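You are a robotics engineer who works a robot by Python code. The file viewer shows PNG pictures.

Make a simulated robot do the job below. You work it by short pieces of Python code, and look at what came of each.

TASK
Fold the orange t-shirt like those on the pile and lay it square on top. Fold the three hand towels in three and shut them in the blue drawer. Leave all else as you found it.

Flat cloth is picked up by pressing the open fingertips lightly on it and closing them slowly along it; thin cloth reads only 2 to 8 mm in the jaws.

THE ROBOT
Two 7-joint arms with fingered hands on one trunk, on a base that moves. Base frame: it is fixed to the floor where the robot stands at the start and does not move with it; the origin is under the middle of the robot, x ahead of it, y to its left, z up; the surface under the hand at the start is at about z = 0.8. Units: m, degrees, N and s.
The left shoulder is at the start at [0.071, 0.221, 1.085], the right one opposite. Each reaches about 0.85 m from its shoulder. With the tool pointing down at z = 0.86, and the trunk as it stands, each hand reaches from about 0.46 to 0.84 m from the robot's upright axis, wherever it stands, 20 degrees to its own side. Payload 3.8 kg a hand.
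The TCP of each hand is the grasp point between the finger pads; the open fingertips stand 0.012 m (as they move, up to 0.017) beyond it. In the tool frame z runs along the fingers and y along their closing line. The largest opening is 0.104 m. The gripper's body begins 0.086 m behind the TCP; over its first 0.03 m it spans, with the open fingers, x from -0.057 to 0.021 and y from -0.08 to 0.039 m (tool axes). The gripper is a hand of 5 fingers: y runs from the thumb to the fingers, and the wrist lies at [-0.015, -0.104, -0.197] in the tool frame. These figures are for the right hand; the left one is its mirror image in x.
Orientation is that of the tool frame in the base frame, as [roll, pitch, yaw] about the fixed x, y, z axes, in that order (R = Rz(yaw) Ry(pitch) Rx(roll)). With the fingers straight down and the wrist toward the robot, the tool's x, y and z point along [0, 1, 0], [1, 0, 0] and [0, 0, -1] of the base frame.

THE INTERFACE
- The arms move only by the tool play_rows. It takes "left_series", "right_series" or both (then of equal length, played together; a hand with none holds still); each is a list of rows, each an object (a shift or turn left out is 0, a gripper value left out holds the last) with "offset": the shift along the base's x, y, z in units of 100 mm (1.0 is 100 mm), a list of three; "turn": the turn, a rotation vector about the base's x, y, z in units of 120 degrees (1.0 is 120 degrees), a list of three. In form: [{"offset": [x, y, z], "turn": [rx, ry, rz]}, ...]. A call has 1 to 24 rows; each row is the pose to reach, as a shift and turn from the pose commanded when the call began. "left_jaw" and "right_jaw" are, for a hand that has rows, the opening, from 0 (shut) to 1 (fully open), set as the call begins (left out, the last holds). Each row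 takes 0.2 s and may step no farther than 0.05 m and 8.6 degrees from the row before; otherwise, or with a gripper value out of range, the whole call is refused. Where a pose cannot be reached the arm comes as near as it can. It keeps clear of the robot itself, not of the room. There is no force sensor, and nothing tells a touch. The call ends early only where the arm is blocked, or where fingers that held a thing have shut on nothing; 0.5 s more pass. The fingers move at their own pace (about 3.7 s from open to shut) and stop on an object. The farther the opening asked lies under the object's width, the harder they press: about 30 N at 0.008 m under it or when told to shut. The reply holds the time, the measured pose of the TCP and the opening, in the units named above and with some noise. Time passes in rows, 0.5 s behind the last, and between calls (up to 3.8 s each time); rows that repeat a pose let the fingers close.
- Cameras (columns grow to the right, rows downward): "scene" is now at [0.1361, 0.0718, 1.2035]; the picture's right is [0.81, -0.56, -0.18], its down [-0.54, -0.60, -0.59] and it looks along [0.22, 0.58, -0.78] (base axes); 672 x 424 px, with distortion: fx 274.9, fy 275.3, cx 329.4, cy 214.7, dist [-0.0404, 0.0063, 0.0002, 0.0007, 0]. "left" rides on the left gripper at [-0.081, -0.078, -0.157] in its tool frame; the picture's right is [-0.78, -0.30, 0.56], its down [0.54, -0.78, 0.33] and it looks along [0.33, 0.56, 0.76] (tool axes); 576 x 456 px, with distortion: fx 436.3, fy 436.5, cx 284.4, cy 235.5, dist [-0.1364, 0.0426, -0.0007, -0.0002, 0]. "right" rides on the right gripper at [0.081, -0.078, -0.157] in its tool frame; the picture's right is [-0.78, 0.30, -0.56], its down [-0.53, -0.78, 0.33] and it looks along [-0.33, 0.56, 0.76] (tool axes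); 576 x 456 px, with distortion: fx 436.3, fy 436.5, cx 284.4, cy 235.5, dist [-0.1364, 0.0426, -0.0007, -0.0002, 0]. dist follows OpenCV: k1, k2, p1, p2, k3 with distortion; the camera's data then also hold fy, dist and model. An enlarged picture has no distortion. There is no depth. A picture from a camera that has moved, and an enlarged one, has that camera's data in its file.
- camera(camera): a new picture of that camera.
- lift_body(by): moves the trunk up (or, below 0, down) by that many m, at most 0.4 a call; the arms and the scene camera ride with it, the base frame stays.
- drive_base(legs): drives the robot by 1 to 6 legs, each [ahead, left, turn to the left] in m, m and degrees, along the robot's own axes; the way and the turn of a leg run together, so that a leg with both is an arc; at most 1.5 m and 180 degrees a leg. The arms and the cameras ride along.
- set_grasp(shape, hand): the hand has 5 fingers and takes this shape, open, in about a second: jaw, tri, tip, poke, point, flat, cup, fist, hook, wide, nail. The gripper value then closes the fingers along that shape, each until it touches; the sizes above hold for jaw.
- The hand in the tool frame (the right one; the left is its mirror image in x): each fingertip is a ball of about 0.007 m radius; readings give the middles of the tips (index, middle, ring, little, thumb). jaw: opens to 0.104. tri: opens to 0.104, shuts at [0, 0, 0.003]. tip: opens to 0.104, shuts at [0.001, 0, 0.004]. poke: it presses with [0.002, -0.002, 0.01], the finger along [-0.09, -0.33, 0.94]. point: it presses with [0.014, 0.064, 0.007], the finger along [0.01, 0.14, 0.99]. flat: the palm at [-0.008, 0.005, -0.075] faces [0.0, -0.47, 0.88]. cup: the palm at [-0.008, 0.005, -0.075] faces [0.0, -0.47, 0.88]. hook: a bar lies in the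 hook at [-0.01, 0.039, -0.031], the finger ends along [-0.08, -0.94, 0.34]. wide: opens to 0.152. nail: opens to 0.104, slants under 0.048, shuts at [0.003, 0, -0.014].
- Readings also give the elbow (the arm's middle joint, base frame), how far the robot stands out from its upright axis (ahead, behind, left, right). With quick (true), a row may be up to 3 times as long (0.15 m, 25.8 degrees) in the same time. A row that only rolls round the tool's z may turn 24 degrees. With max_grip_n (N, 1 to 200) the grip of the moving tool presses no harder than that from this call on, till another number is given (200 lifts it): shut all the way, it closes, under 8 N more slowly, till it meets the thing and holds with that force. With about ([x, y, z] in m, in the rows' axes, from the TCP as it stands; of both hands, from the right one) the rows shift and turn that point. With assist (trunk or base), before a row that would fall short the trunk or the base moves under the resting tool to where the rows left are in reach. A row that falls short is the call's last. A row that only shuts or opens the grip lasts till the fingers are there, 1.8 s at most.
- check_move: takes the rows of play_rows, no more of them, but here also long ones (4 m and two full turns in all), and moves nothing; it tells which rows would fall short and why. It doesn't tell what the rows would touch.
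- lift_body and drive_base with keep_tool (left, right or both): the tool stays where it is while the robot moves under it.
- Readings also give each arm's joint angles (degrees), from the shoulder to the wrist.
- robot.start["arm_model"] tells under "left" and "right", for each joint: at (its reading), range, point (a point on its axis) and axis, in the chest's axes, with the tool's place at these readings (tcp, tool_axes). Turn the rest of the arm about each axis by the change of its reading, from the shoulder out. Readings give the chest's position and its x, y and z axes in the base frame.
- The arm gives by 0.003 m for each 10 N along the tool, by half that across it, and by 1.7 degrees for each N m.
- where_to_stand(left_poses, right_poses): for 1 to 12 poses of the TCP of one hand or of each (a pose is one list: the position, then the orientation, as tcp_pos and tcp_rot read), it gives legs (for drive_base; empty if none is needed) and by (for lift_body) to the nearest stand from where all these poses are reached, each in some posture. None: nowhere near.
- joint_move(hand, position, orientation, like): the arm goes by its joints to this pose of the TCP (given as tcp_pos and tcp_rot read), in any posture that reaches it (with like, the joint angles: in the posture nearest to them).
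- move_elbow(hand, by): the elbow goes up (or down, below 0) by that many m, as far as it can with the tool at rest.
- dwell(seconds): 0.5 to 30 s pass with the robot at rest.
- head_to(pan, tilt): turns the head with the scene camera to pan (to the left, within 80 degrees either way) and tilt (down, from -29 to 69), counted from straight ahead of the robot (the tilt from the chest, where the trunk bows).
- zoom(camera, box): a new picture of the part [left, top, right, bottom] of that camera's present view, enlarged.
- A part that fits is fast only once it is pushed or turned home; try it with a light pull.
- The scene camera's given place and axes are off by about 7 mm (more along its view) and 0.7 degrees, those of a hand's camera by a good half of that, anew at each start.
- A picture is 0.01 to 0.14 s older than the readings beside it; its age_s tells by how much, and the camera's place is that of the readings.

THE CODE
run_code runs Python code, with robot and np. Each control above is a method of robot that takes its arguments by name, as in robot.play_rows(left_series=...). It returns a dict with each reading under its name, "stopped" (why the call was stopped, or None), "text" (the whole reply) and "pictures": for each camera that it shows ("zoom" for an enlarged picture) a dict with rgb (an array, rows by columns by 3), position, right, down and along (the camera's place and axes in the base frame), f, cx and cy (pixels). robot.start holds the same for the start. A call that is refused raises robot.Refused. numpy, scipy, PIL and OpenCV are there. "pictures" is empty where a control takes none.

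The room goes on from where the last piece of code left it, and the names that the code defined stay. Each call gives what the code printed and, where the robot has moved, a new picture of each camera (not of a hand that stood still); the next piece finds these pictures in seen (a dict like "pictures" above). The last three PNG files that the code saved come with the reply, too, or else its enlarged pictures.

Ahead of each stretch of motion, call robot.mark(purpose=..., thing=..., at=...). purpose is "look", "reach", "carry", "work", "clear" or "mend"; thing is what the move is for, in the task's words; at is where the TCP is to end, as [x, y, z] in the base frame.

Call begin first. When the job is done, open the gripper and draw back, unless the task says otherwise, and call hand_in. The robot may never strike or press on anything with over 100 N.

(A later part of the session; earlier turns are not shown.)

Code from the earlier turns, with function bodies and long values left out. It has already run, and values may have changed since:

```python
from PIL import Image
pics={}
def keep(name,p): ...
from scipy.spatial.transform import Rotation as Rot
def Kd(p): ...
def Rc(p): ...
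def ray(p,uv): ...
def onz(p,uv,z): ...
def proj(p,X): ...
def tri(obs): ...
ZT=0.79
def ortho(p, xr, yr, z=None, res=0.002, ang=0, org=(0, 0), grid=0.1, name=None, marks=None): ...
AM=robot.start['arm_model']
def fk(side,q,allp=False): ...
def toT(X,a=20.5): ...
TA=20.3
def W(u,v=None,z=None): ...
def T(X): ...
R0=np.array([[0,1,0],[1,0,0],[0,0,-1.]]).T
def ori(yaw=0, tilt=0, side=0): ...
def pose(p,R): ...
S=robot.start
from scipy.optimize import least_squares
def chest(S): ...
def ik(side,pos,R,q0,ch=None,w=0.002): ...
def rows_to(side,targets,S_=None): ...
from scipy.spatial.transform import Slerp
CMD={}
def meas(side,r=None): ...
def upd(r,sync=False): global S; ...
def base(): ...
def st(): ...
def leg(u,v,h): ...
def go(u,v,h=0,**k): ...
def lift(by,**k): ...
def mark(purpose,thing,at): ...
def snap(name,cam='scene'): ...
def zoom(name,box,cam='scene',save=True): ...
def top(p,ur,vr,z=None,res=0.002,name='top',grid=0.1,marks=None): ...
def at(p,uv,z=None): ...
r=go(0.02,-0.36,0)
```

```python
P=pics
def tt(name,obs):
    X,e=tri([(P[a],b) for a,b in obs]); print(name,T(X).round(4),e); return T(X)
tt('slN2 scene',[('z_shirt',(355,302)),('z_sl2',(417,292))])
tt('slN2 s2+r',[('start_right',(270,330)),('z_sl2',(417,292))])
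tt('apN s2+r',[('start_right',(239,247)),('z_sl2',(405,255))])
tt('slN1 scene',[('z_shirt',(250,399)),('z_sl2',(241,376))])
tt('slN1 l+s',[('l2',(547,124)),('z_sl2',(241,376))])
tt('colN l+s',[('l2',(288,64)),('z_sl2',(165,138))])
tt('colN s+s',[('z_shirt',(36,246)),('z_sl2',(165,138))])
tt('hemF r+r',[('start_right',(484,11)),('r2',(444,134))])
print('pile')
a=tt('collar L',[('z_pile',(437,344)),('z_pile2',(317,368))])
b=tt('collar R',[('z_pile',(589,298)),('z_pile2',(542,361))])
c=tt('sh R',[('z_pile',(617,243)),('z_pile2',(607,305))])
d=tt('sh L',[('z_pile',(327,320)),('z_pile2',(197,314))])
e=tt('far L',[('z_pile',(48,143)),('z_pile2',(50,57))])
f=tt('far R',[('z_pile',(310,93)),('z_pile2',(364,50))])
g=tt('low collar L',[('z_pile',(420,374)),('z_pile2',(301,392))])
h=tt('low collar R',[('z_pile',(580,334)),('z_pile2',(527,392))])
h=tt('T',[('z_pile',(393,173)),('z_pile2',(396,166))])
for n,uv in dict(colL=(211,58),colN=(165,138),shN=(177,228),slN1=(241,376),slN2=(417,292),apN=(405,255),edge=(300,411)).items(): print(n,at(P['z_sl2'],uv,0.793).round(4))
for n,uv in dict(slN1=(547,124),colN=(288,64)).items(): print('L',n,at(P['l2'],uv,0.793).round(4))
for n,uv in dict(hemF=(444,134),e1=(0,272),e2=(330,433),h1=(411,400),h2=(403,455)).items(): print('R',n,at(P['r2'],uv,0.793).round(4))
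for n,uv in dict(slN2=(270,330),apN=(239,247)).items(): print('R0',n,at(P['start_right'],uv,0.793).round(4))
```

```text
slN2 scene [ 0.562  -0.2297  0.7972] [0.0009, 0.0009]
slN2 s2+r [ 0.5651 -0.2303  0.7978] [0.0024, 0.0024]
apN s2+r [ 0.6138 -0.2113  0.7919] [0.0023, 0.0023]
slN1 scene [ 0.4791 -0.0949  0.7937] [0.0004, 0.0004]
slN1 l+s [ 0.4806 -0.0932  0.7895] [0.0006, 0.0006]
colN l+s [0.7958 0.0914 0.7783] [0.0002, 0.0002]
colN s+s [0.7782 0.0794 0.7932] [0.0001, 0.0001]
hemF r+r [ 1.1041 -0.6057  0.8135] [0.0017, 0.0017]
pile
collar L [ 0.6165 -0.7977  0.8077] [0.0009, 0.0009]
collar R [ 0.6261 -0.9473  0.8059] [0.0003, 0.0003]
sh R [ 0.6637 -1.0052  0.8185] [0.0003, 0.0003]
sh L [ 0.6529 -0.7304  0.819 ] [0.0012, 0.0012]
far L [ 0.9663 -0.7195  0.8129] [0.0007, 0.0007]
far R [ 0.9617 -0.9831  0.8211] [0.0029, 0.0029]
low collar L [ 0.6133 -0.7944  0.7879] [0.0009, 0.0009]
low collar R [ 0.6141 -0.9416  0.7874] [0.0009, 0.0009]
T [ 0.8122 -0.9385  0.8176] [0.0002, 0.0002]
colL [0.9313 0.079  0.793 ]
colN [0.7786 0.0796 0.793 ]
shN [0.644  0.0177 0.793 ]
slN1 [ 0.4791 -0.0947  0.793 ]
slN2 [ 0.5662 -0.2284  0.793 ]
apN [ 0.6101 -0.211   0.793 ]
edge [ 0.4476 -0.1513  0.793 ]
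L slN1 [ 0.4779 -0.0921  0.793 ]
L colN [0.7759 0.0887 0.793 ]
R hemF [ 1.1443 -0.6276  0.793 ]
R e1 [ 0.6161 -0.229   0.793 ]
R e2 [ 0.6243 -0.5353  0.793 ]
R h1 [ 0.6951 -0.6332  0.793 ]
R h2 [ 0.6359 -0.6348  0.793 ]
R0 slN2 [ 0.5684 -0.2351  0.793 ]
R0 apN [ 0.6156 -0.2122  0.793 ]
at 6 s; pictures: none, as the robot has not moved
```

```python
from scipy.interpolate import PchipInterpolator
def _mk(side,seq):
    p0,Rr=CMD[side]; Ri=Rot.from_matrix(Rr).inv()
    return [{'offset':[float(x) for x in (p-p0)*10],'turn':[float(x) for x in (Rot.from_matrix(R)*Ri).as_rotvec(degrees=True)/120]} for p,R in seq]
def plan(left=None,right=None,step=0.04,astep=7.5,nmin=1,ease=True,smooth=True):
    # waypoints: ((u,v,z),R or None); both lists have equal length (hands pass their waypoints together)
    ws={}
    for s,w in (('left',left),('right',right)):
        if w is None: continue
        L=[CMD[s]]
        for p,R in w: L.append((L[-1][0] if p is None else W(p),L[-1][1] if R is None else R))
        ws[s]=L
    n=len(next(iter(ws.values())))
    d=np.zeros(n-1)+1e-4
    for L in ws.values():
        assert len(L)==n
        for i in range(n-1):
            d[i]=max(d[i],np.linalg.norm(L[i+1][0]-L[i][0])/step,np.degrees(Rot.from_matrix(L[i+1][1]@L[i][1].T).magnitude())/astep)
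    tk=np.r_[0,np.cumsum(d)]
    N=max(nmin,int(np.ceil(tk[-1]-1e-6)))
    while True:
        w=np.ones(N)
        if ease and N>=4: w[0]=0.6; w[-1]=0.5
        ts=np.cumsum(w)/w.sum()*tk[-1]; ts[-1]=tk[-1]
        out={};ok=True
        for s,L in ws.items():
            Pp=np.array([T(l[0]) for l in L])
            pp=PchipInterpolator(tk,Pp)(ts) if (smooth and n>2) else np.stack([np.interp(ts,tk,Pp[:,k]) for k in range(3)],1)
            rr=Slerp(tk,Rot.from_matrix([l[1] for l in L]))(np.clip(ts,0,tk[-1])).as_matrix()
            seq=[(W(p),R) for p,R in zip(pp,rr)]; out[s]=seq
            prev=L[0]
            for q in seq:
                if np.linalg.norm(q[0]-prev[0])>min(0.048,step*1.25) or np.degrees(Rot.from_matrix(q[1]@prev[1].T).magnitude())>8.3: ok=False
                prev=q
        if ok: return out
        N+=1
def chk(pl):
    n=len(next(iter(pl.values()))); idx=np.unique(np.linspace(0,n-1,min(n,24)).round().astype(int))
    r=robot.check_move(**{s+'_series':_mk(s,[q[i] for i in idx]) for s,q in pl.items()})
    t=[l for l in r['text'].split('\n') if 'fingertips at' not in l and not l.startswith('at ')]
    return ' | '.join(t)
def play(pl,lj=None,rj=None,hold=0,**k):
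    pl={s:q+[q[-1]]*hold for s,q in pl.items()}
    n=len(next(iter(pl.values()))); nc=int(np.ceil(n/24)); cuts=np.linspace(0,n,nc+1).round().astype(int)
    for a,b in zip(cuts[:-1],cuts[1:]):
        kw={s+'_series':_mk(s,q[a:b]) for s,q in pl.items()}
        if a==0:
            if lj is not None: kw['left_jaw']=float(lj)
            if rj is not None: kw['right_jaw']=float(rj)
        r=robot.play_rows(**kw,**k); upd(r)
        for s,q in pl.items(): CMD[s]=q[b-1]
        bad=r.get('stopped') or 'short' in r['text']
        if bad:
            print('!!',[l for l in r['text'].split('\n') if 'short' in l or 'stop' in l or 'block' in l or 'nothing' in l])
            for s in pl: CMD[s]=meas(s)
            return r
    return r
def move(left=None,right=None,lj=None,rj=None,hold=0,step=0.04,astep=7.5,nmin=1,check=True,smooth=True,ease=True,**k):
    pl=plan(left,right,step,astep,nmin,ease,smooth)
    if check:
        c=chk(pl)
        if 'short' in c: raise RuntimeError(c)
    return play(pl,lj,rj,hold,**k)
def tips(side):
    p,R=meas(side); return T(p+np.array(S[side+'_fingertips'])@R.T)
def cur(side): return T(CMD[side][0])
ZT=0.788
mark('reach','orange t-shirt near sleeve and hem corner',(0.507,-0.1,0.83))
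r=move(left=[((0.48,-0.06,0.88),ori()),((0.507,-0.098,0.83),ori())],right=[((0.635,-0.56,0.88),ori()),((0.64,-0.598,0.83),ori())],lj=0.34,rj=0.34,hold=2)
st(); print(S['left_fingertips'],S['right_fingertips']); print(tips('left').round(3),tips('right').round(3))
```

```text
t 9.1 base [ 0.018 -0.357  0.   ] trunk [-0.29, 0.167] chest [ 0.009 -0.361  1.218] pitch 4.3
  left [ 0.5072 -0.0994  0.8314] cmd [ 0.507 -0.098  0.83 ] rot [-180.    -0.1  110.3] w 0.036 q [7.8, 30.9, -10.0, 110.3, 20.2, -70.7, 19.6] elb [0.09 0.01 0.96]
  right [ 0.6408 -0.5996  0.8301] cmd [ 0.64  -0.598  0.83 ] rot [179.8  -0.1 110.4] w 0.0353 q [39.7, 29.7, -32.9, 77.0, 27.2, -61.1, 23.5] elb [ 0.22 -0.71  1.02]
[[-0.0067, 0.0253, 0.0043], [0.0112, 0.0248, 0.0041], [0.0268, 0.0246, 0.0004], [0.0427, 0.0274, -0.0128], [-0.0003, -0.0256, 0.0032]] [[0.0053, 0.0251, 0.0041], [-0.0107, 0.0252, 0.0037], [-0.027, 0.0256, 0.0002], [-0.0431, 0.0274, -0.013], [0.0, -0.0251, 0.0031]]
[[ 0.533 -0.106  0.827]
 [ 0.532 -0.088  0.827]
 [ 0.532 -0.073  0.831]
 [ 0.535 -0.057  0.844]
 [ 0.482 -0.1    0.828]] [[ 0.666 -0.594  0.826]
 [ 0.666 -0.61   0.826]
 [ 0.666 -0.627  0.83 ]
 [ 0.668 -0.643  0.843]
 [ 0.616 -0.6    0.827]]
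at 9 s; pictures: scene, right, left
```

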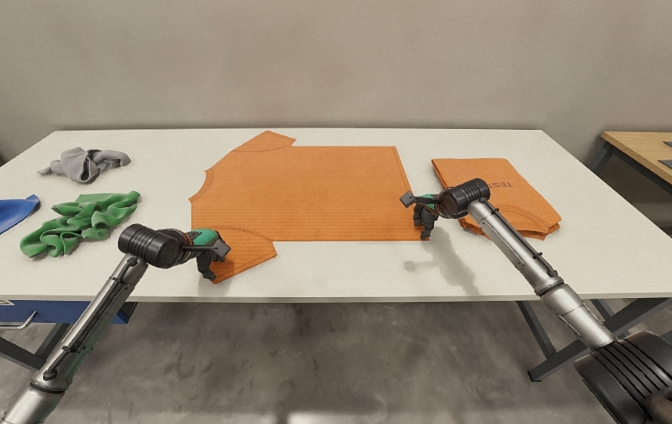

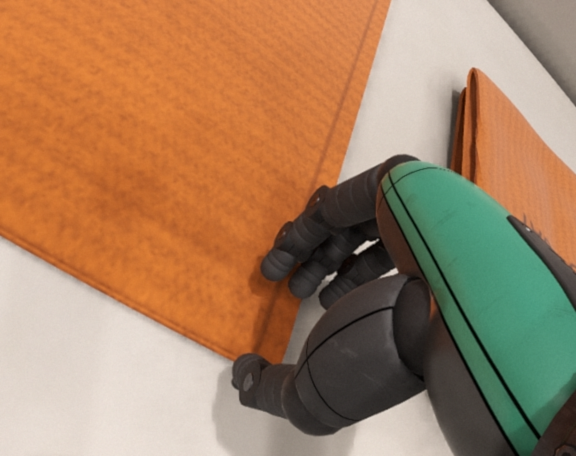

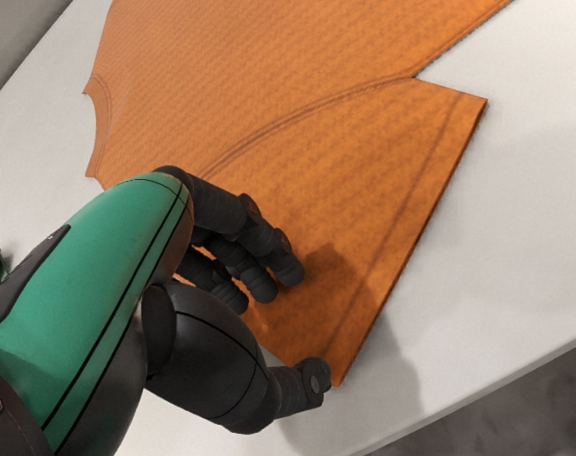

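```python
pics['s3']=seen['scene'];pics['r3']=seen['right'];pics['l3']=seen['left']
tt('slN1 l+l',[('l2',(547,124)),('l3',(340,387))])
tt('colN l+l',[('l2',(288,64)),('l3',(85,176))])
tt('slN2 l+r',[('start_right',(270,330)),('l3',(487,99))])
tt('apN l+r',[('start_right',(239,247)),('l3',(411,78))])
tt('slN2 l+s',[('z_sl2',(417,292)),('l3',(487,99))])
for z in (0.785,0.79,0.795,0.8):
    print(z,'r3 edge',at(P['r3'],[(0,237),(230,361)],z).round(4).tolist(),'r2 edge',at(P['r2'],[(0,272),(330,433)],z).round(4).tolist())
    print('   r3 hem',at(P['r3'],[(391,0),(333,185),(285,350)],z).round(4).tolist(),'r2 hem',at(P['r2'],[(444,134),(411,400),(403,455)],z).round(4).tolist())
def handtop(side,p=None,z=None,half=0.12,res=0.0006,c=None):
    p=p or seen[side]; c=cur(side) if c is None else c
    return top(p,(c[0]-half,c[0]+half),(c[1]-half,c[1]+half),z=z,res=res,name=None,grid=0.05,marks=tips(side))
def both(name='hands',z=None,half=0.12,res=0.0006):
    Image.fromarray(np.hstack([handtop('left',z=z,half=half,res=res)[:int(2*half/res)-1],handtop('right',z=z,half=half,res=res)[:int(2*half/res)-1]])).save(name+'.png')
both(z=0.792)
# fingertip reprojection as a check of camera calibration
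for s in ('left','right'):
    print(s,proj(seen[s],[W(t) for t in tips(s)]).round(0).tolist())
```

```text
slN1 l+l [ 0.4794 -0.0926  0.7909] [0.0002, 0.0002]
colN l+l [0.7752 0.0885 0.7937] [0.0001, 0.0001]
slN2 l+r [ 0.5636 -0.2251  0.805 ] [0.0026, 0.0026]
apN l+r [ 0.6094 -0.2051  0.8003] [0.0036, 0.0036]
slN2 l+s [ 0.5725 -0.2269  0.7871] [0.0013, 0.0013]
0.785 r3 edge [[0.6241, -0.4833, 0.785], [0.6264, -0.6042, 0.785]] r2 edge [[0.618, -0.2279, 0.785], [0.6264, -0.5415, 0.785]]
   r3 hem [[1.0691, -0.627, 0.785], [0.7716, -0.6287, 0.785], [0.6464, -0.6326, 0.785]] r2 hem [[1.1588, -0.636, 0.785], [0.6989, -0.6417, 0.785], [0.6383, -0.6434, 0.785]]
0.79 r3 edge [[0.6226, -0.4842, 0.79], [0.6248, -0.6021, 0.79]] r2 edge [[0.6168, -0.2286, 0.79], [0.6251, -0.5376, 0.79]]
   r3 hem [[1.0566, -0.6243, 0.79], [0.7664, -0.626, 0.79], [0.6444, -0.6298, 0.79]] r2 hem [[1.1498, -0.6308, 0.79], [0.6965, -0.6364, 0.79], [0.6368, -0.638, 0.79]]
0.795 r3 edge [[0.6211, -0.4851, 0.795], [0.6232, -0.6, 0.795]] r2 edge [[0.6156, -0.2293, 0.795], [0.6238, -0.5338, 0.795]]
   r3 hem [[1.0441, -0.6216, 0.795], [0.7612, -0.6233, 0.795], [0.6423, -0.627, 0.795]] r2 hem [[1.1407, -0.6255, 0.795], [0.6941, -0.631, 0.795], [0.6353, -0.6327, 0.795]]
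0.8 r3 edge [[0.6196, -0.486, 0.8], [0.6216, -0.5979, 0.8]] r2 edge [[0.6144, -0.2299, 0.8], [0.6224, -0.5299, 0.8]]
   r3 hem [[1.0316, -0.619, 0.8], [0.7561, -0.6206, 0.8], [0.6402, -0.6242, 0.8]] r2 hem [[1.1316, -0.6203, 0.8], [0.6917, -0.6257, 0.8], [0.6338, -0.6273, 0.8]]
left [[288.0, 263.0], [259.0, 283.0], [231.0, 297.0], [188.0, 302.0], [311.0, 370.0]]
right [[283.0, 265.0], [309.0, 282.0], [338.0, 296.0], [381.0, 302.0], [258.0, 369.0]]
at 9 s; pictures: hands.png
```

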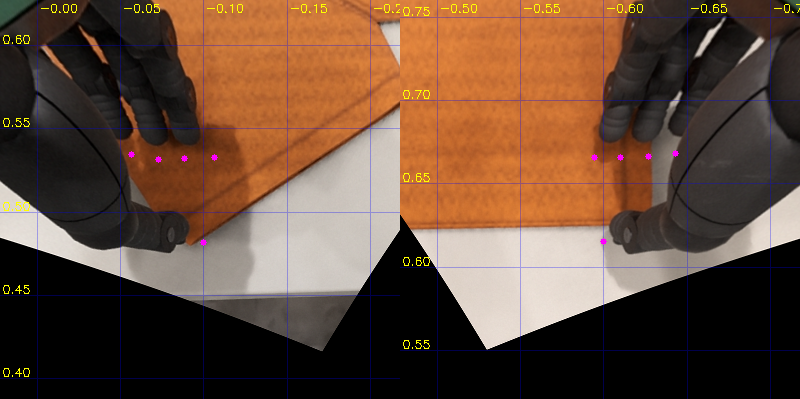

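```python
def dz(s): return meas(s)[0][2]-CMD[s][0][2]
move(left=[((0.511,-0.094,0.804),None)],right=[((0.650,-0.597,0.804),None)],step=0.012)
print(0.804,[(round(dz(s),4),S[s+'_tcp_rot']) for s in ('left','right')])
for z in (0.800,0.797):
    move(left=[((0.511,-0.094,z),None)],right=[((0.650,-0.597,z),None)],check=False)
    print(z,[(round(dz(s),4),S[s+'_tcp_rot'],S[s+'_gripper_width']) for s in ('left','right')])
    if min(dz('left'),dz('right'))>0.0025: break
st();print(S['left_fingertips'],S['right_fingertips'])
```

```text
0.804 [(np.float64(0.0091), [179.4, 0.0, 110.3]), (np.float64(0.0102), [179.0, -0.3, 110.4])]
0.8 [(np.float64(0.0134), [179.1, 0.0, 110.3], 0.0349), (np.float64(0.0143), [178.6, -0.2, 110.5], 0.0364)]
t 11.1 base [ 0.018 -0.356  0.   ] trunk [-0.29, 0.167] chest [ 0.003 -0.361  1.218] pitch 4.0
  left [ 0.5107 -0.0958  0.8134] cmd [ 0.511 -0.094  0.8  ] rot [179.1   0.  110.3] w 0.0349 q [7.7, 30.2, -10.6, 106.4, 19.7, -66.3, 18.6] elb [0.09 0.   0.96]
  right [ 0.6496 -0.5975  0.8143] cmd [ 0.65  -0.597  0.8  ] rot [178.6  -0.2 110.5] w 0.0364 q [40.7, 27.2, -33.6, 71.1, 26.2, -56.5, 22.3] elb [ 0.23 -0.7   1.01]
[[-0.0061, 0.0245, 0.0041], [0.0115, 0.0246, 0.0039], [0.0268, 0.0246, 0.0004], [0.0427, 0.0274, -0.0128], [-0.0003, -0.0256, 0.0032]] [[0.0066, 0.0245, 0.0035], [-0.0108, 0.0231, 0.0026], [-0.027, 0.0256, 0.0002], [-0.0431, 0.0274, -0.013], [-0.0014, -0.026, 0.0036]]
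at 11 s; pictures: scene, right, left
```

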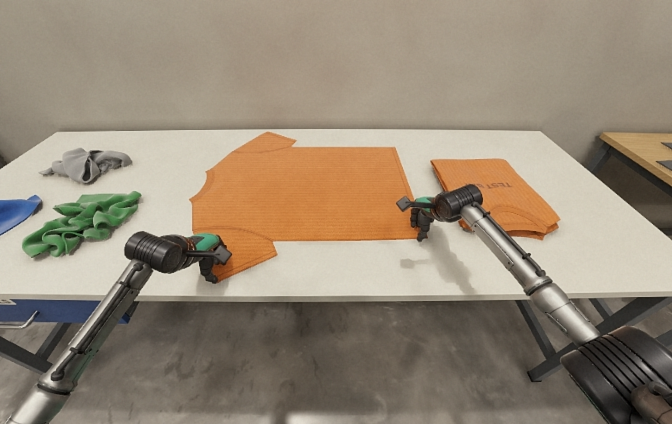

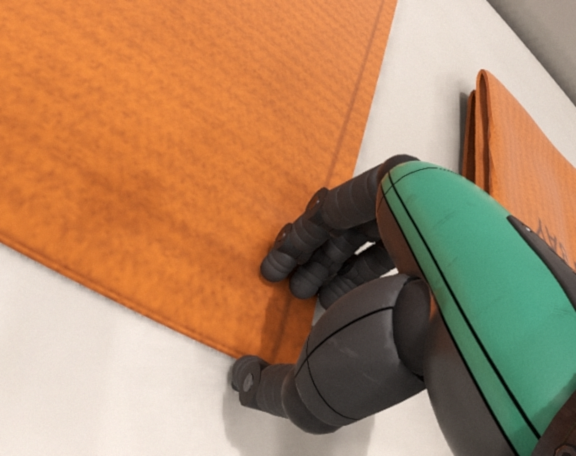

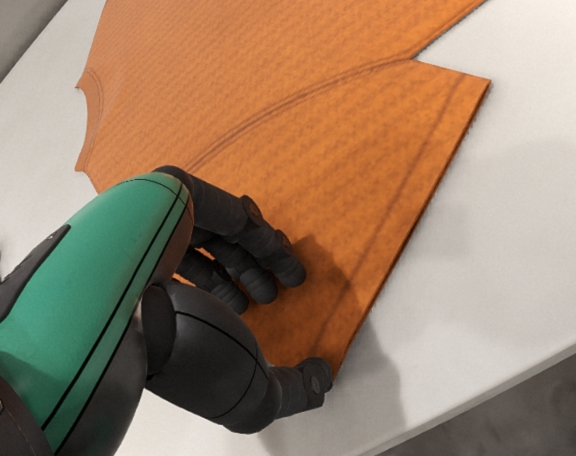

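```python
move(left=[((0.511,-0.094,0.8105),None)],right=[((0.650,-0.597,0.8105),None)],check=False)
st();print(S['left_fingertips'],S['right_fingertips'])
a=zoom('zl',[200,220,420,440],'left',False);b=zoom('zr',[180,220,400,440],'right',False)
Image.fromarray(np.hstack([a['rgb'],b['rgb']])).save('zz.png')
pics['l4']=snap('l4','left');pics['r4']=snap('r4','right')
```

```text
t 12.8 base [ 0.018 -0.356  0.   ] trunk [-0.29, 0.167] chest [ 0.008 -0.361  1.218] pitch 4.2
  left [ 0.5113 -0.0956  0.8139] cmd [ 0.511  -0.094   0.8105] rot [179.7  -0.1 110.3] w 0.0353 q [7.6, 30.4, -10.5, 107.1, 19.7, -67.3, 18.8] elb [0.09 0.   0.96]
  right [ 0.6509 -0.5978  0.8157] cmd [ 0.65   -0.597   0.8105] rot [179.1   0.  110.4] w 0.0349 q [41.2, 28.3, -34.7, 72.1, 26.8, -57.3, 23.2] elb [ 0.23 -0.71  1.02]
[[-0.0057, 0.0246, 0.0044], [0.0112, 0.0254, 0.0043], [0.0268, 0.0246, 0.0004], [0.0427, 0.0274, -0.0128], [-0.0001, -0.0246, 0.0031]] [[0.0059, 0.026, 0.005], [-0.0108, 0.0261, 0.0056], [-0.027, 0.0256, 0.0002], [-0.0431, 0.0274, -0.013], [0.0011, -0.0261, 0.0022]]
at 13 s; pictures: scene, zz.png
```

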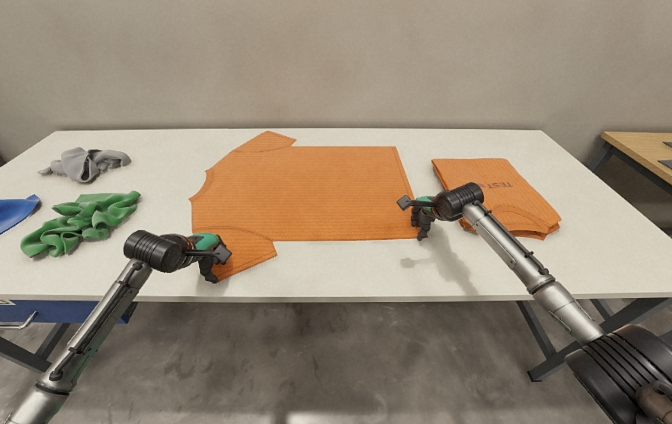

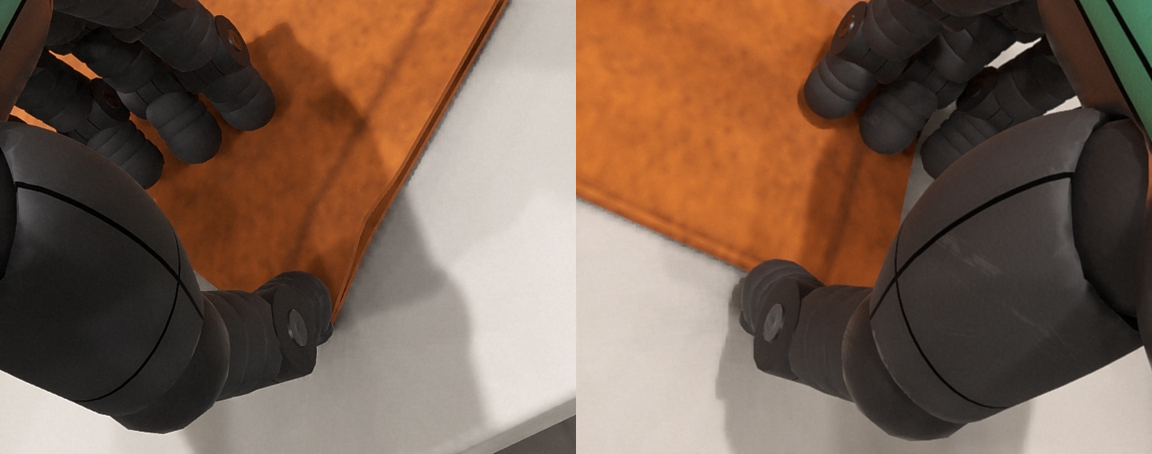

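```python
def shut(sides,j=0.0,n=6,**k):
    pl={s:[CMD[s]]*n for s in sides}
    return play(pl,lj=j if 'left' in sides else None,rj=j if 'right' in sides else None,**k)
shut(('left','right'),n=7)
st()
mark('work','fold the near side of the orange t-shirt',(0.345,-0.094,0.85))
move(left=[((0.508,-0.094,0.845),None)],right=[((0.647,-0.597,0.84),None)],step=0.012)
st()
```

```text
t 16.4 base [ 0.018 -0.357  0.   ] trunk [-0.29, 0.167] chest [ 0.008 -0.361  1.218] pitch 4.2
  left [ 0.5114 -0.096   0.8139] cmd [ 0.511  -0.094   0.8105] rot [179.7   0.  110.3] w 0.0 q [7.7, 30.3, -10.5, 107.0, 19.7, -67.3, 18.8] elb [0.09 0.   0.96]
  right [ 0.6505 -0.5974  0.815 ] cmd [ 0.65   -0.597   0.8105] rot [179.4  -0.1 110.4] w 0.0 q [41.4, 28.1, -34.8, 71.7, 27.1, -57.5, 23.0] elb [ 0.23 -0.7   1.02]
t 17.5 base [ 0.018 -0.357  0.   ] trunk [-0.29, 0.167] chest [ 0.009 -0.361  1.218] pitch 4.3
  left [ 0.5083 -0.0958  0.846 ] cmd [ 0.508 -0.094  0.845] rot [179.9  -0.1 110.4] w 0.0 q [8.6, 31.6, -9.1, 111.6, 21.4, -72.7, 19.4] elb [0.1  0.01 0.97]
  right [ 0.6471 -0.5983  0.8406] cmd [ 0.647 -0.597  0.84 ] rot [179.8  -0.1 110.4] w 0.0 q [41.6, 29.8, -33.8, 76.3, 28.1, -61.8, 23.6] elb [ 0.23 -0.71  1.02]
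at 18 s; pictures: scene, right, left
```

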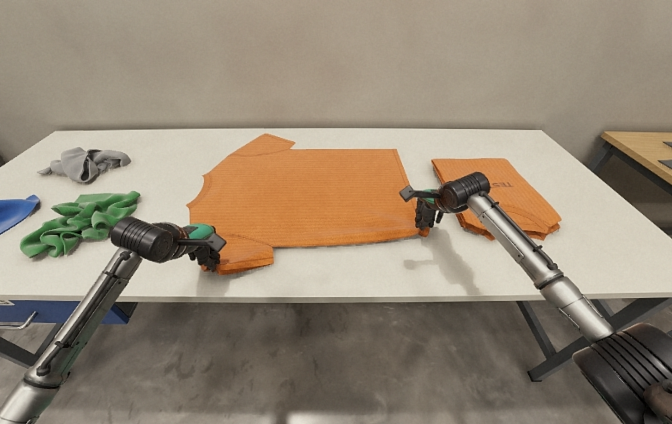

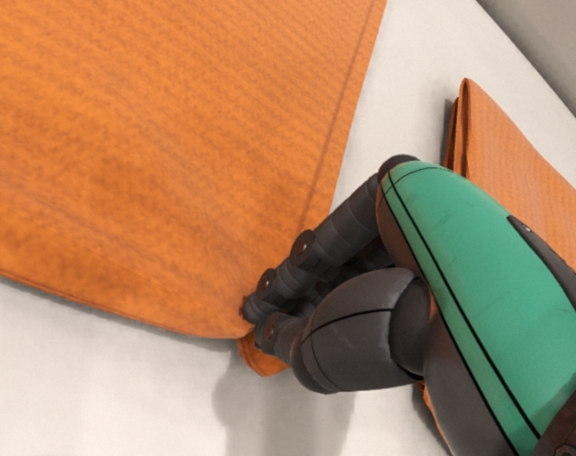

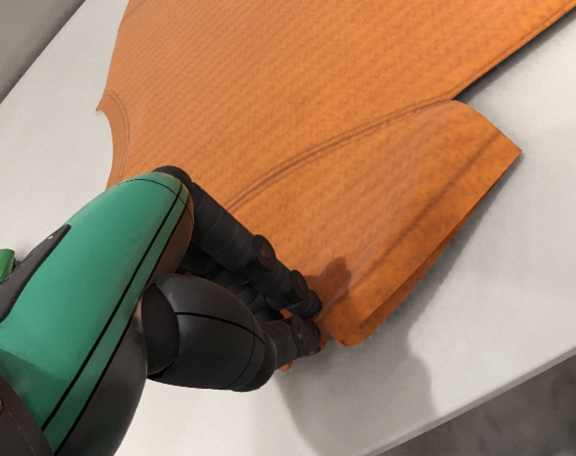

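```python
a=zoom('zl',[240,200,480,440],'left',False);b=zoom('zr',[140,220,360,440],'right',False)
Image.fromarray(np.hstack([a['rgb'],b['rgb']])).save('zz.png')
zoom('z1',[170,190,330,300]);zoom('z2',[340,180,480,270])
```

```text
at 18 s; pictures: zz.png, z1.png, z2.png
```

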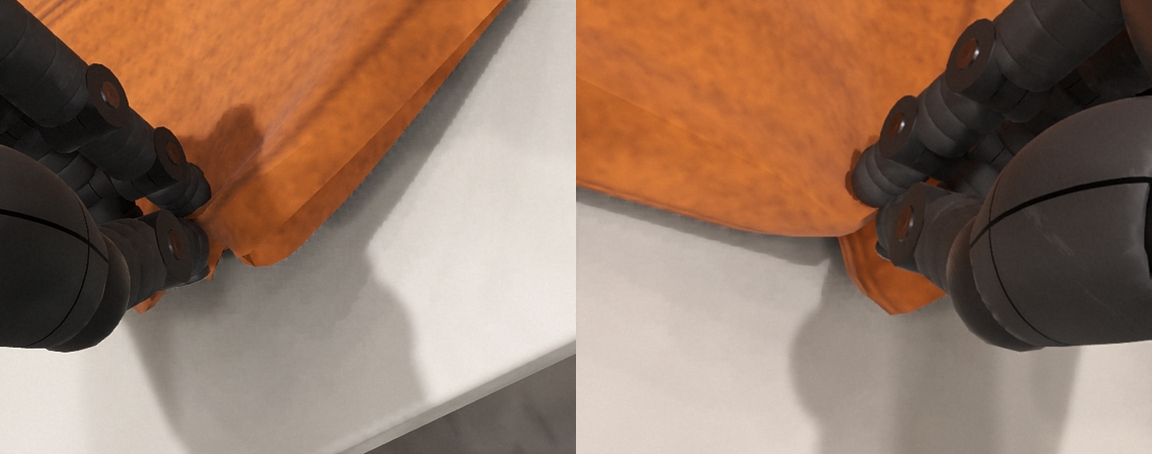

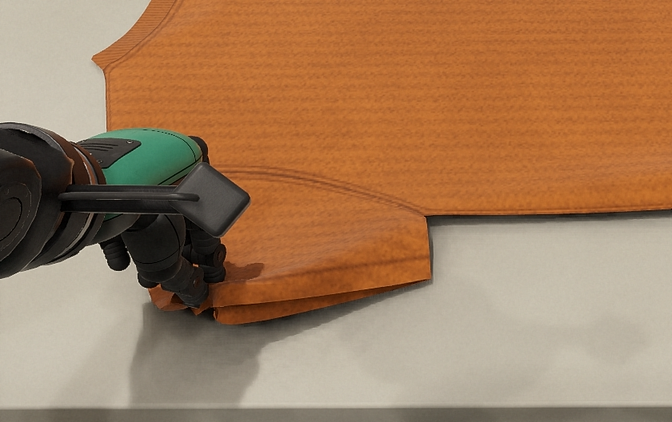

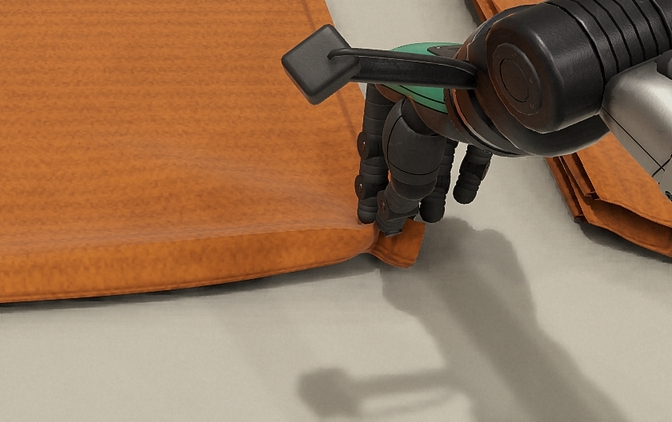

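```python
move(left=[((0.378,-0.094,0.845),None)],right=[((0.517,-0.597,0.84),None)],step=0.02)
st()
p=snap('s5')
top(p,(0.3,1.3),(-1.1,0.3),z=0.795,res=0.0015)
```

```text
t 19.6 base [ 0.018 -0.357  0.   ] trunk [-0.29, 0.167] chest [ 0.009 -0.361  1.219] pitch 4.3
  left [ 0.379  -0.0957  0.8465] cmd [ 0.378 -0.094  0.845] rot [179.9  -0.2 110.3] w 0.0 q [-22.2, 35.2, 3.3, 135.9, 19.1, -69.5, 23.8] elb [-0.03  0.03  0.99]
  right [ 0.5169 -0.5981  0.8401] cmd [ 0.517 -0.597  0.84 ] rot [180.   -0.1 110.4] w 0.0 q [19.1, 45.5, -28.6, 109.8, 25.8, -67.0, 37.3] elb [ 0.13 -0.78  1.02]
at 20 s; pictures: scene, right, left, top.png
```

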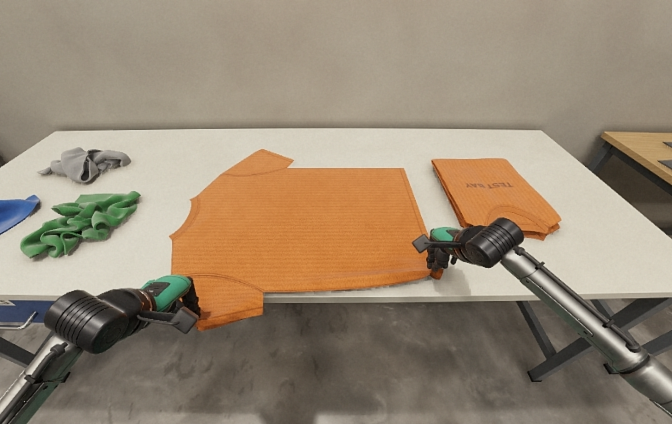

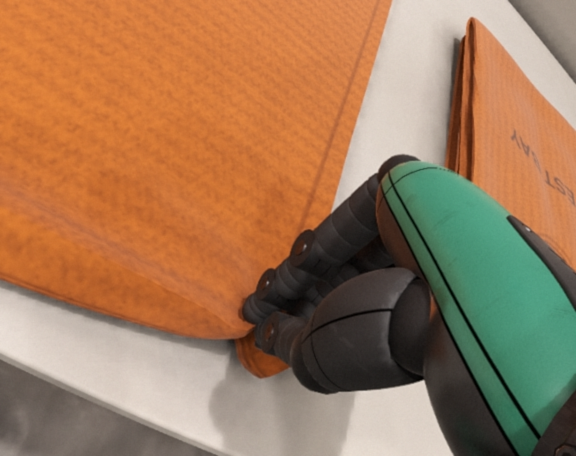

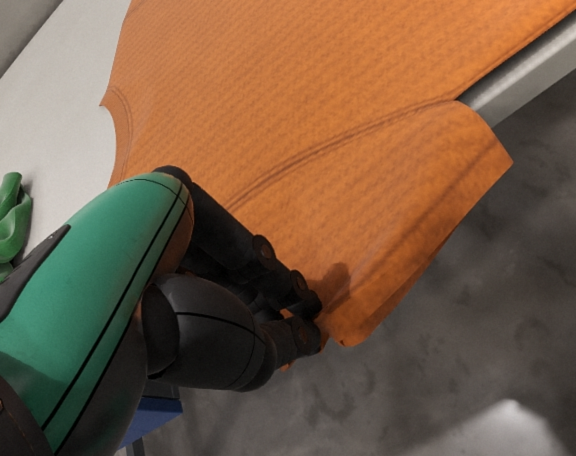

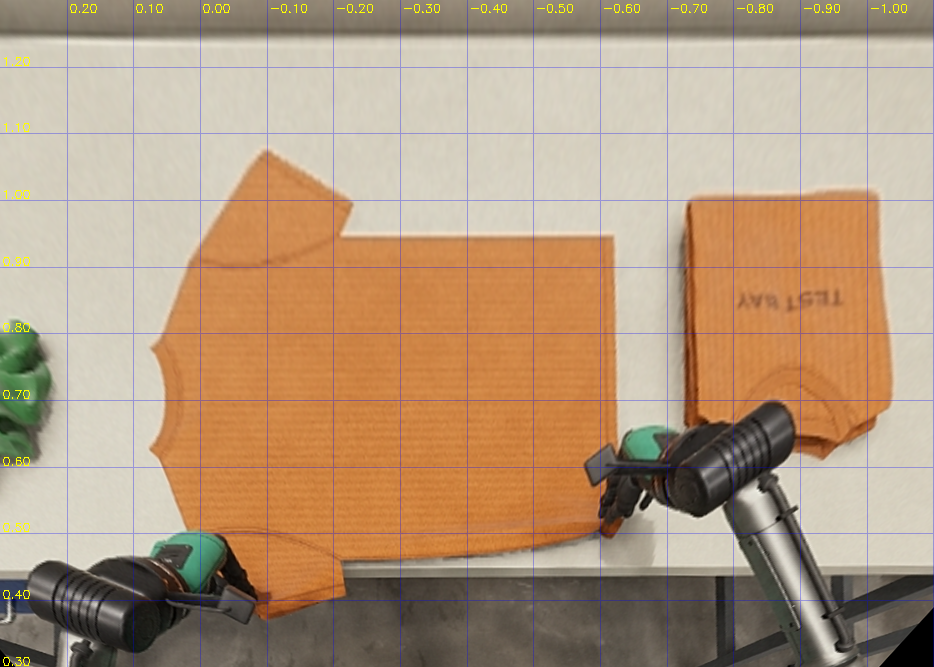

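```python
mark('work','fold the near side of the orange t-shirt',(0.745,-0.094,0.84))
move(left=[((0.42,-0.094,0.905),ori(0,-4)),((0.50,-0.094,0.955),ori(0,-9)),((0.59,-0.094,0.963),ori(0,-14))],
     right=[((0.527,-0.597,0.858),ori(0,-4)),((0.548,-0.597,0.872),ori(0,-9)),((0.576,-0.597,0.874),ori(0,-14))],step=0.025)
go(0.17,-0.357,0,keep_tool='both'); st()
```

```text
t 27.0 base [ 0.167 -0.357  0.1  ] trunk [-0.289, 0.167] chest [ 0.159 -0.361  1.218] pitch 4.3
  left [ 0.5888 -0.0947  0.9641] cmd [ 0.5888 -0.0947  0.9641] rot [-166.    -0.1  110.2] w 0.0 q [19.3, 37.7, -4.9, 124.3, 38.1, -106.6, 24.5] elb [0.29 0.04 1.  ]
  right [ 0.5744 -0.5976  0.8745] cmd [ 0.5744 -0.5976  0.8745] rot [-165.9   -0.4  110.3] w 0.0 q [14.9, 53.2, -23.2, 123.7, 39.9, -84.4, 40.3] elb [ 0.26 -0.81  1.04]
at 27 s; pictures: scene, right, left
```

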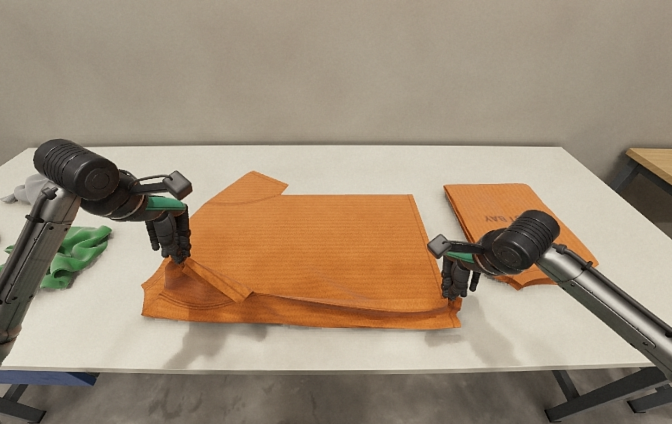

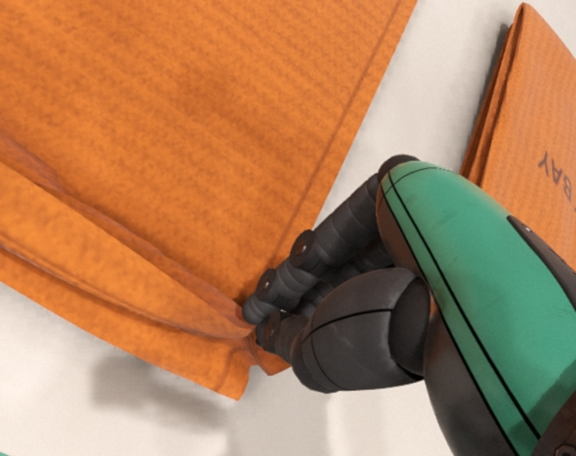

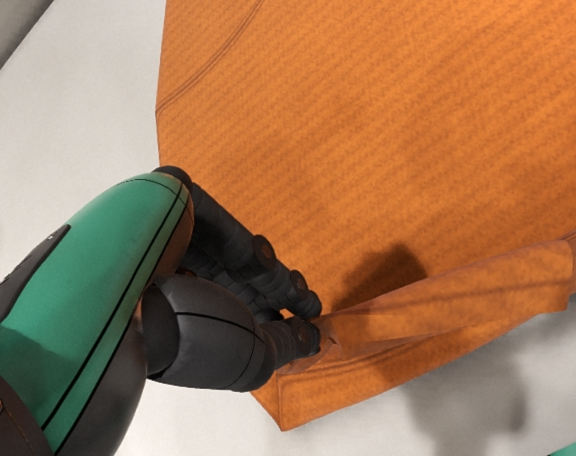

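```python
move(left=[((0.675,-0.094,0.92),ori(0,-20)),((0.745,-0.094,0.842),ori(0,-25))],
     right=[((0.597,-0.597,0.86),ori(0,-20)),((0.613,-0.597,0.835),ori(0,-25))],step=0.025)
st()
p=snap('s6')
top(p,(0.4,1.15),(-0.75,0.15),z=0.795,res=0.001)
zoom('z1',[120,160,500,350])
```

```text
t 30.2 base [ 0.167 -0.357  0.1  ] trunk [-0.289, 0.167] chest [ 0.16  -0.361  1.218] pitch 4.3
  left [ 0.7447 -0.0943  0.8417] cmd [ 0.745 -0.094  0.842] rot [-154.8    0.2  110.2] w 0.0 q [48.6, 23.4, -26.0, 63.4, 32.6, -87.3, 10.3] elb [ 0.41 -0.03  1.04]
  right [ 0.6129 -0.598   0.8346] cmd [ 0.613 -0.597  0.835] rot [-155.3   -0.1  110.3] w 0.0 q [27.7, 42.8, -30.9, 103.4, 42.2, -89.7, 31.7] elb [ 0.31 -0.77  1.02]
at 30 s; pictures: scene, right, left, top.png, z1.png
```

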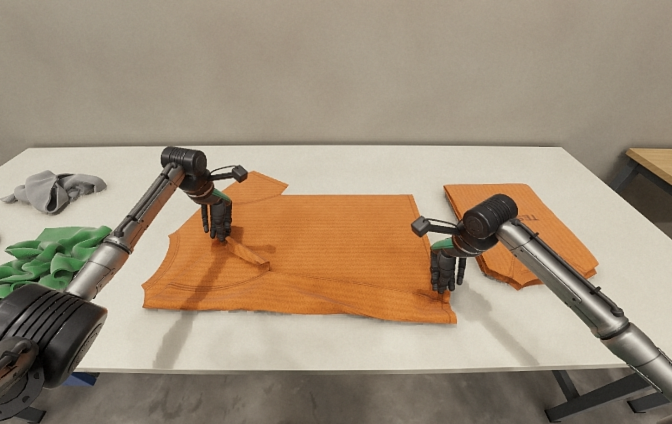

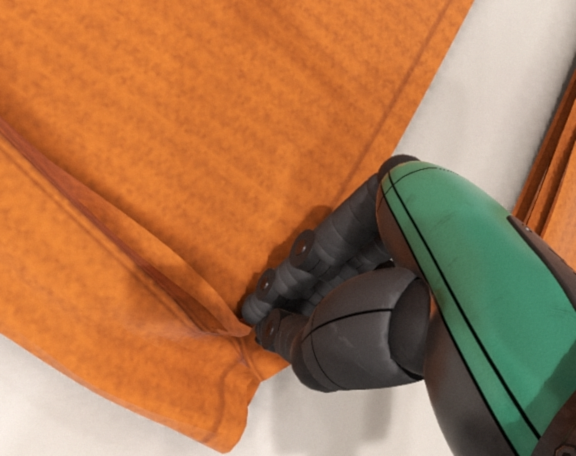

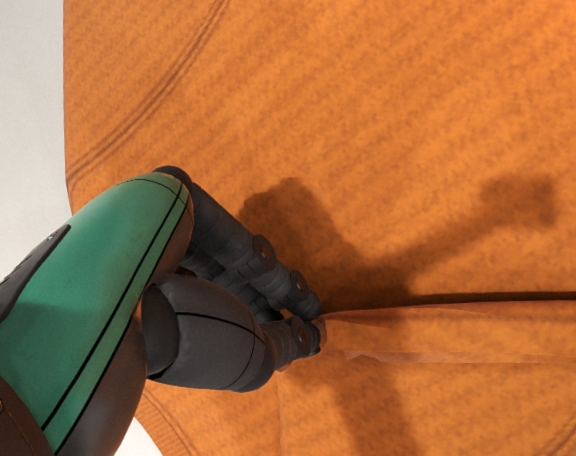

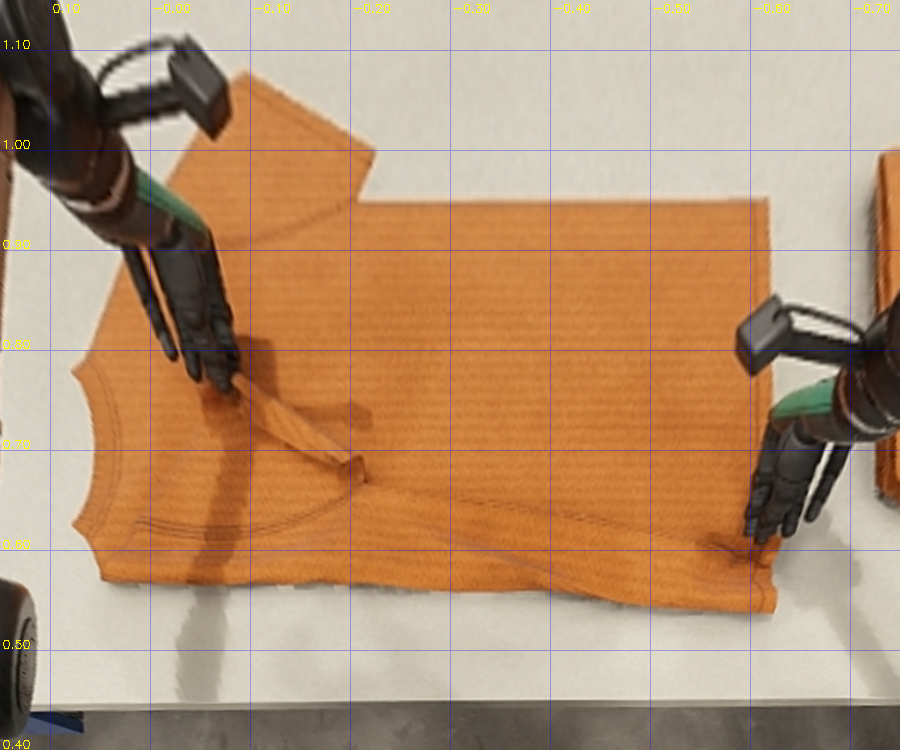

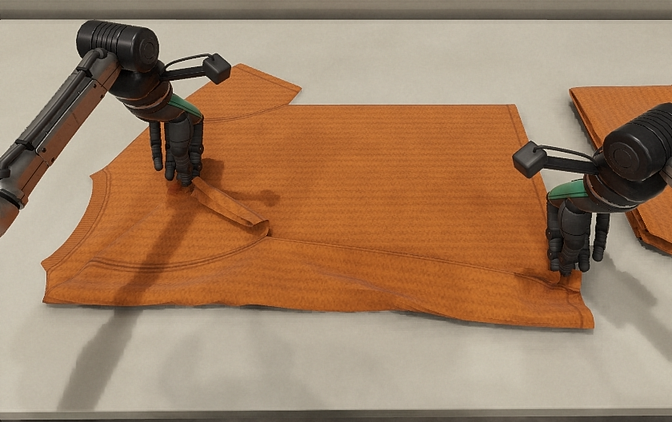

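```python
move(left=[((0.75,-0.094,0.84),None),((0.755,-0.094,0.83),None)],
     right=[((0.65,-0.597,0.84),None),((0.678,-0.597,0.828),None)],step=0.02)
st()
p=snap('s7')
top(p,(0.4,1.15),(-0.75,0.15),z=0.795,res=0.001)
```

```text
t 31.7 base [ 0.167 -0.357  0.1  ] trunk [-0.289, 0.167] chest [ 0.16  -0.36   1.218] pitch 4.3
  left [ 0.7554 -0.0948  0.8302] cmd [ 0.755 -0.094  0.83 ] rot [-154.8    0.2  110.1] w 0.0 q [50.7, 21.5, -26.7, 57.5, 32.0, -84.3, 8.8] elb [ 0.42 -0.04  1.04]
  right [ 0.6775 -0.5979  0.8274] cmd [ 0.678 -0.597  0.828] rot [-155.    -0.1  110.5] w 0.0 q [38.5, 34.5, -34.2, 85.6, 40.4, -87.7, 24.7] elb [ 0.36 -0.73  1.02]
at 32 s; pictures: scene, right, left, top.png
```

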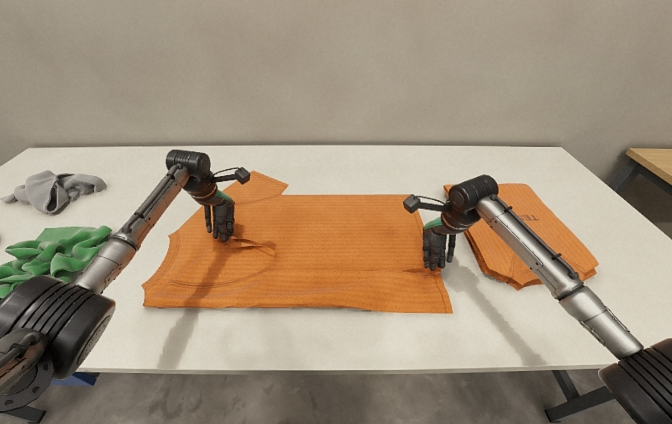

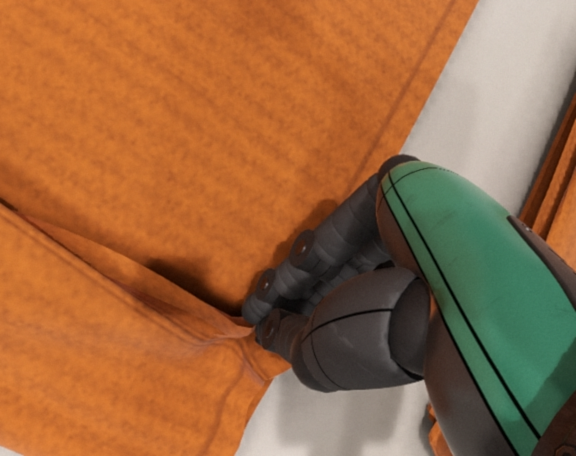

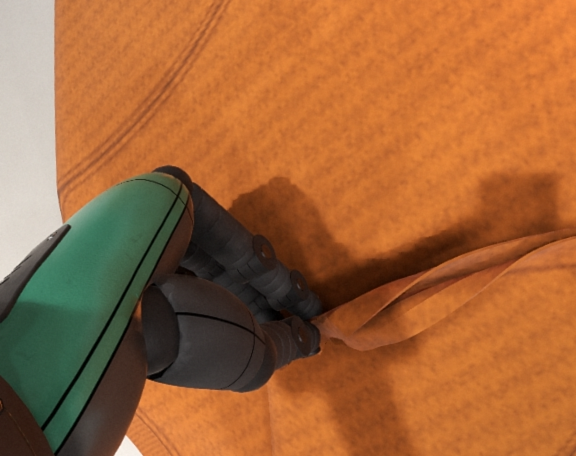

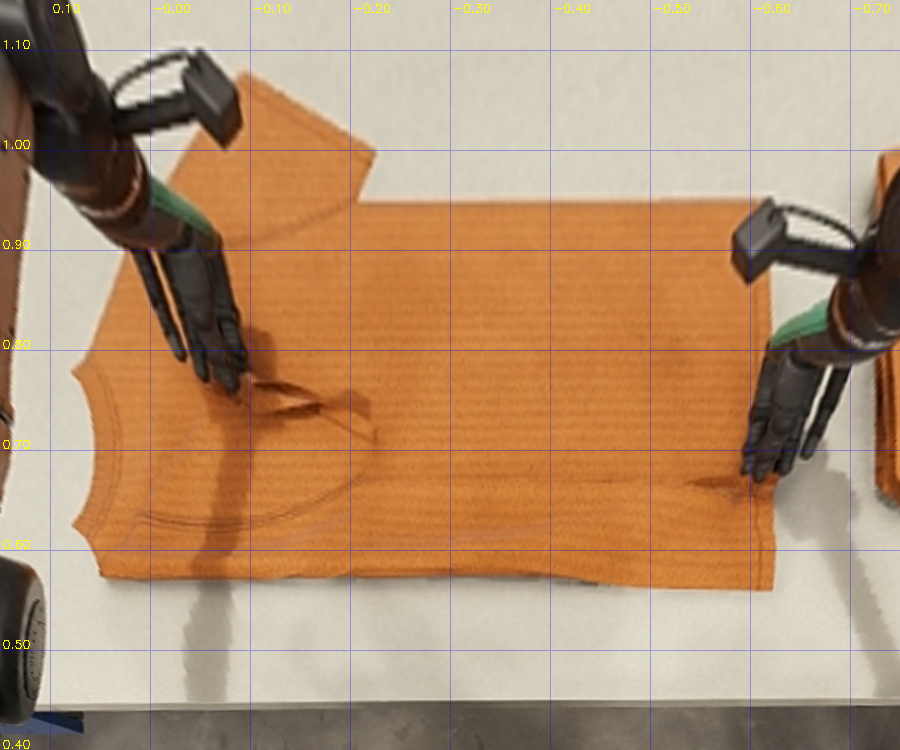

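```python
move(right=[((0.692,-0.597,0.828),None)],step=0.02)
mark('clear','orange t-shirt',(0.76,-0.094,0.9))
shut(('left','right'),j=0.34,n=4)
move(left=[((0.775,-0.094,0.845),ori(0,-18)),((0.79,-0.094,0.90),ori(0,0))],
     right=[((0.715,-0.597,0.845),ori(0,-18)),((0.76,-0.597,0.90),ori(0,0))],step=0.025)
st()
p=snap('s8')
top(p,(0.4,1.15),(-0.75,0.15),z=0.795,res=0.001)
```

```text
t 37.2 base [ 0.167 -0.357  0.1  ] trunk [-0.289, 0.167] chest [ 0.16  -0.361  1.218] pitch 4.3
  left [ 0.7906 -0.0945  0.8993] cmd [ 0.79  -0.094  0.9  ] rot [179.9   0.1 110.2] w 0.0371 q [39.9, 28.6, -21.6, 82.8, 27.4, -72.0, 15.7] elb [ 0.37 -0.01  1.02]
  right [ 0.76  -0.598  0.9  ] cmd [ 0.76  -0.597  0.9  ] rot [179.9   0.1 110.5] w 0.0371 q [38.9, 36.2, -31.0, 92.7, 30.5, -72.5, 27.6] elb [ 0.36 -0.74  1.03]
at 37 s; pictures: scene, right, left, top.png
```

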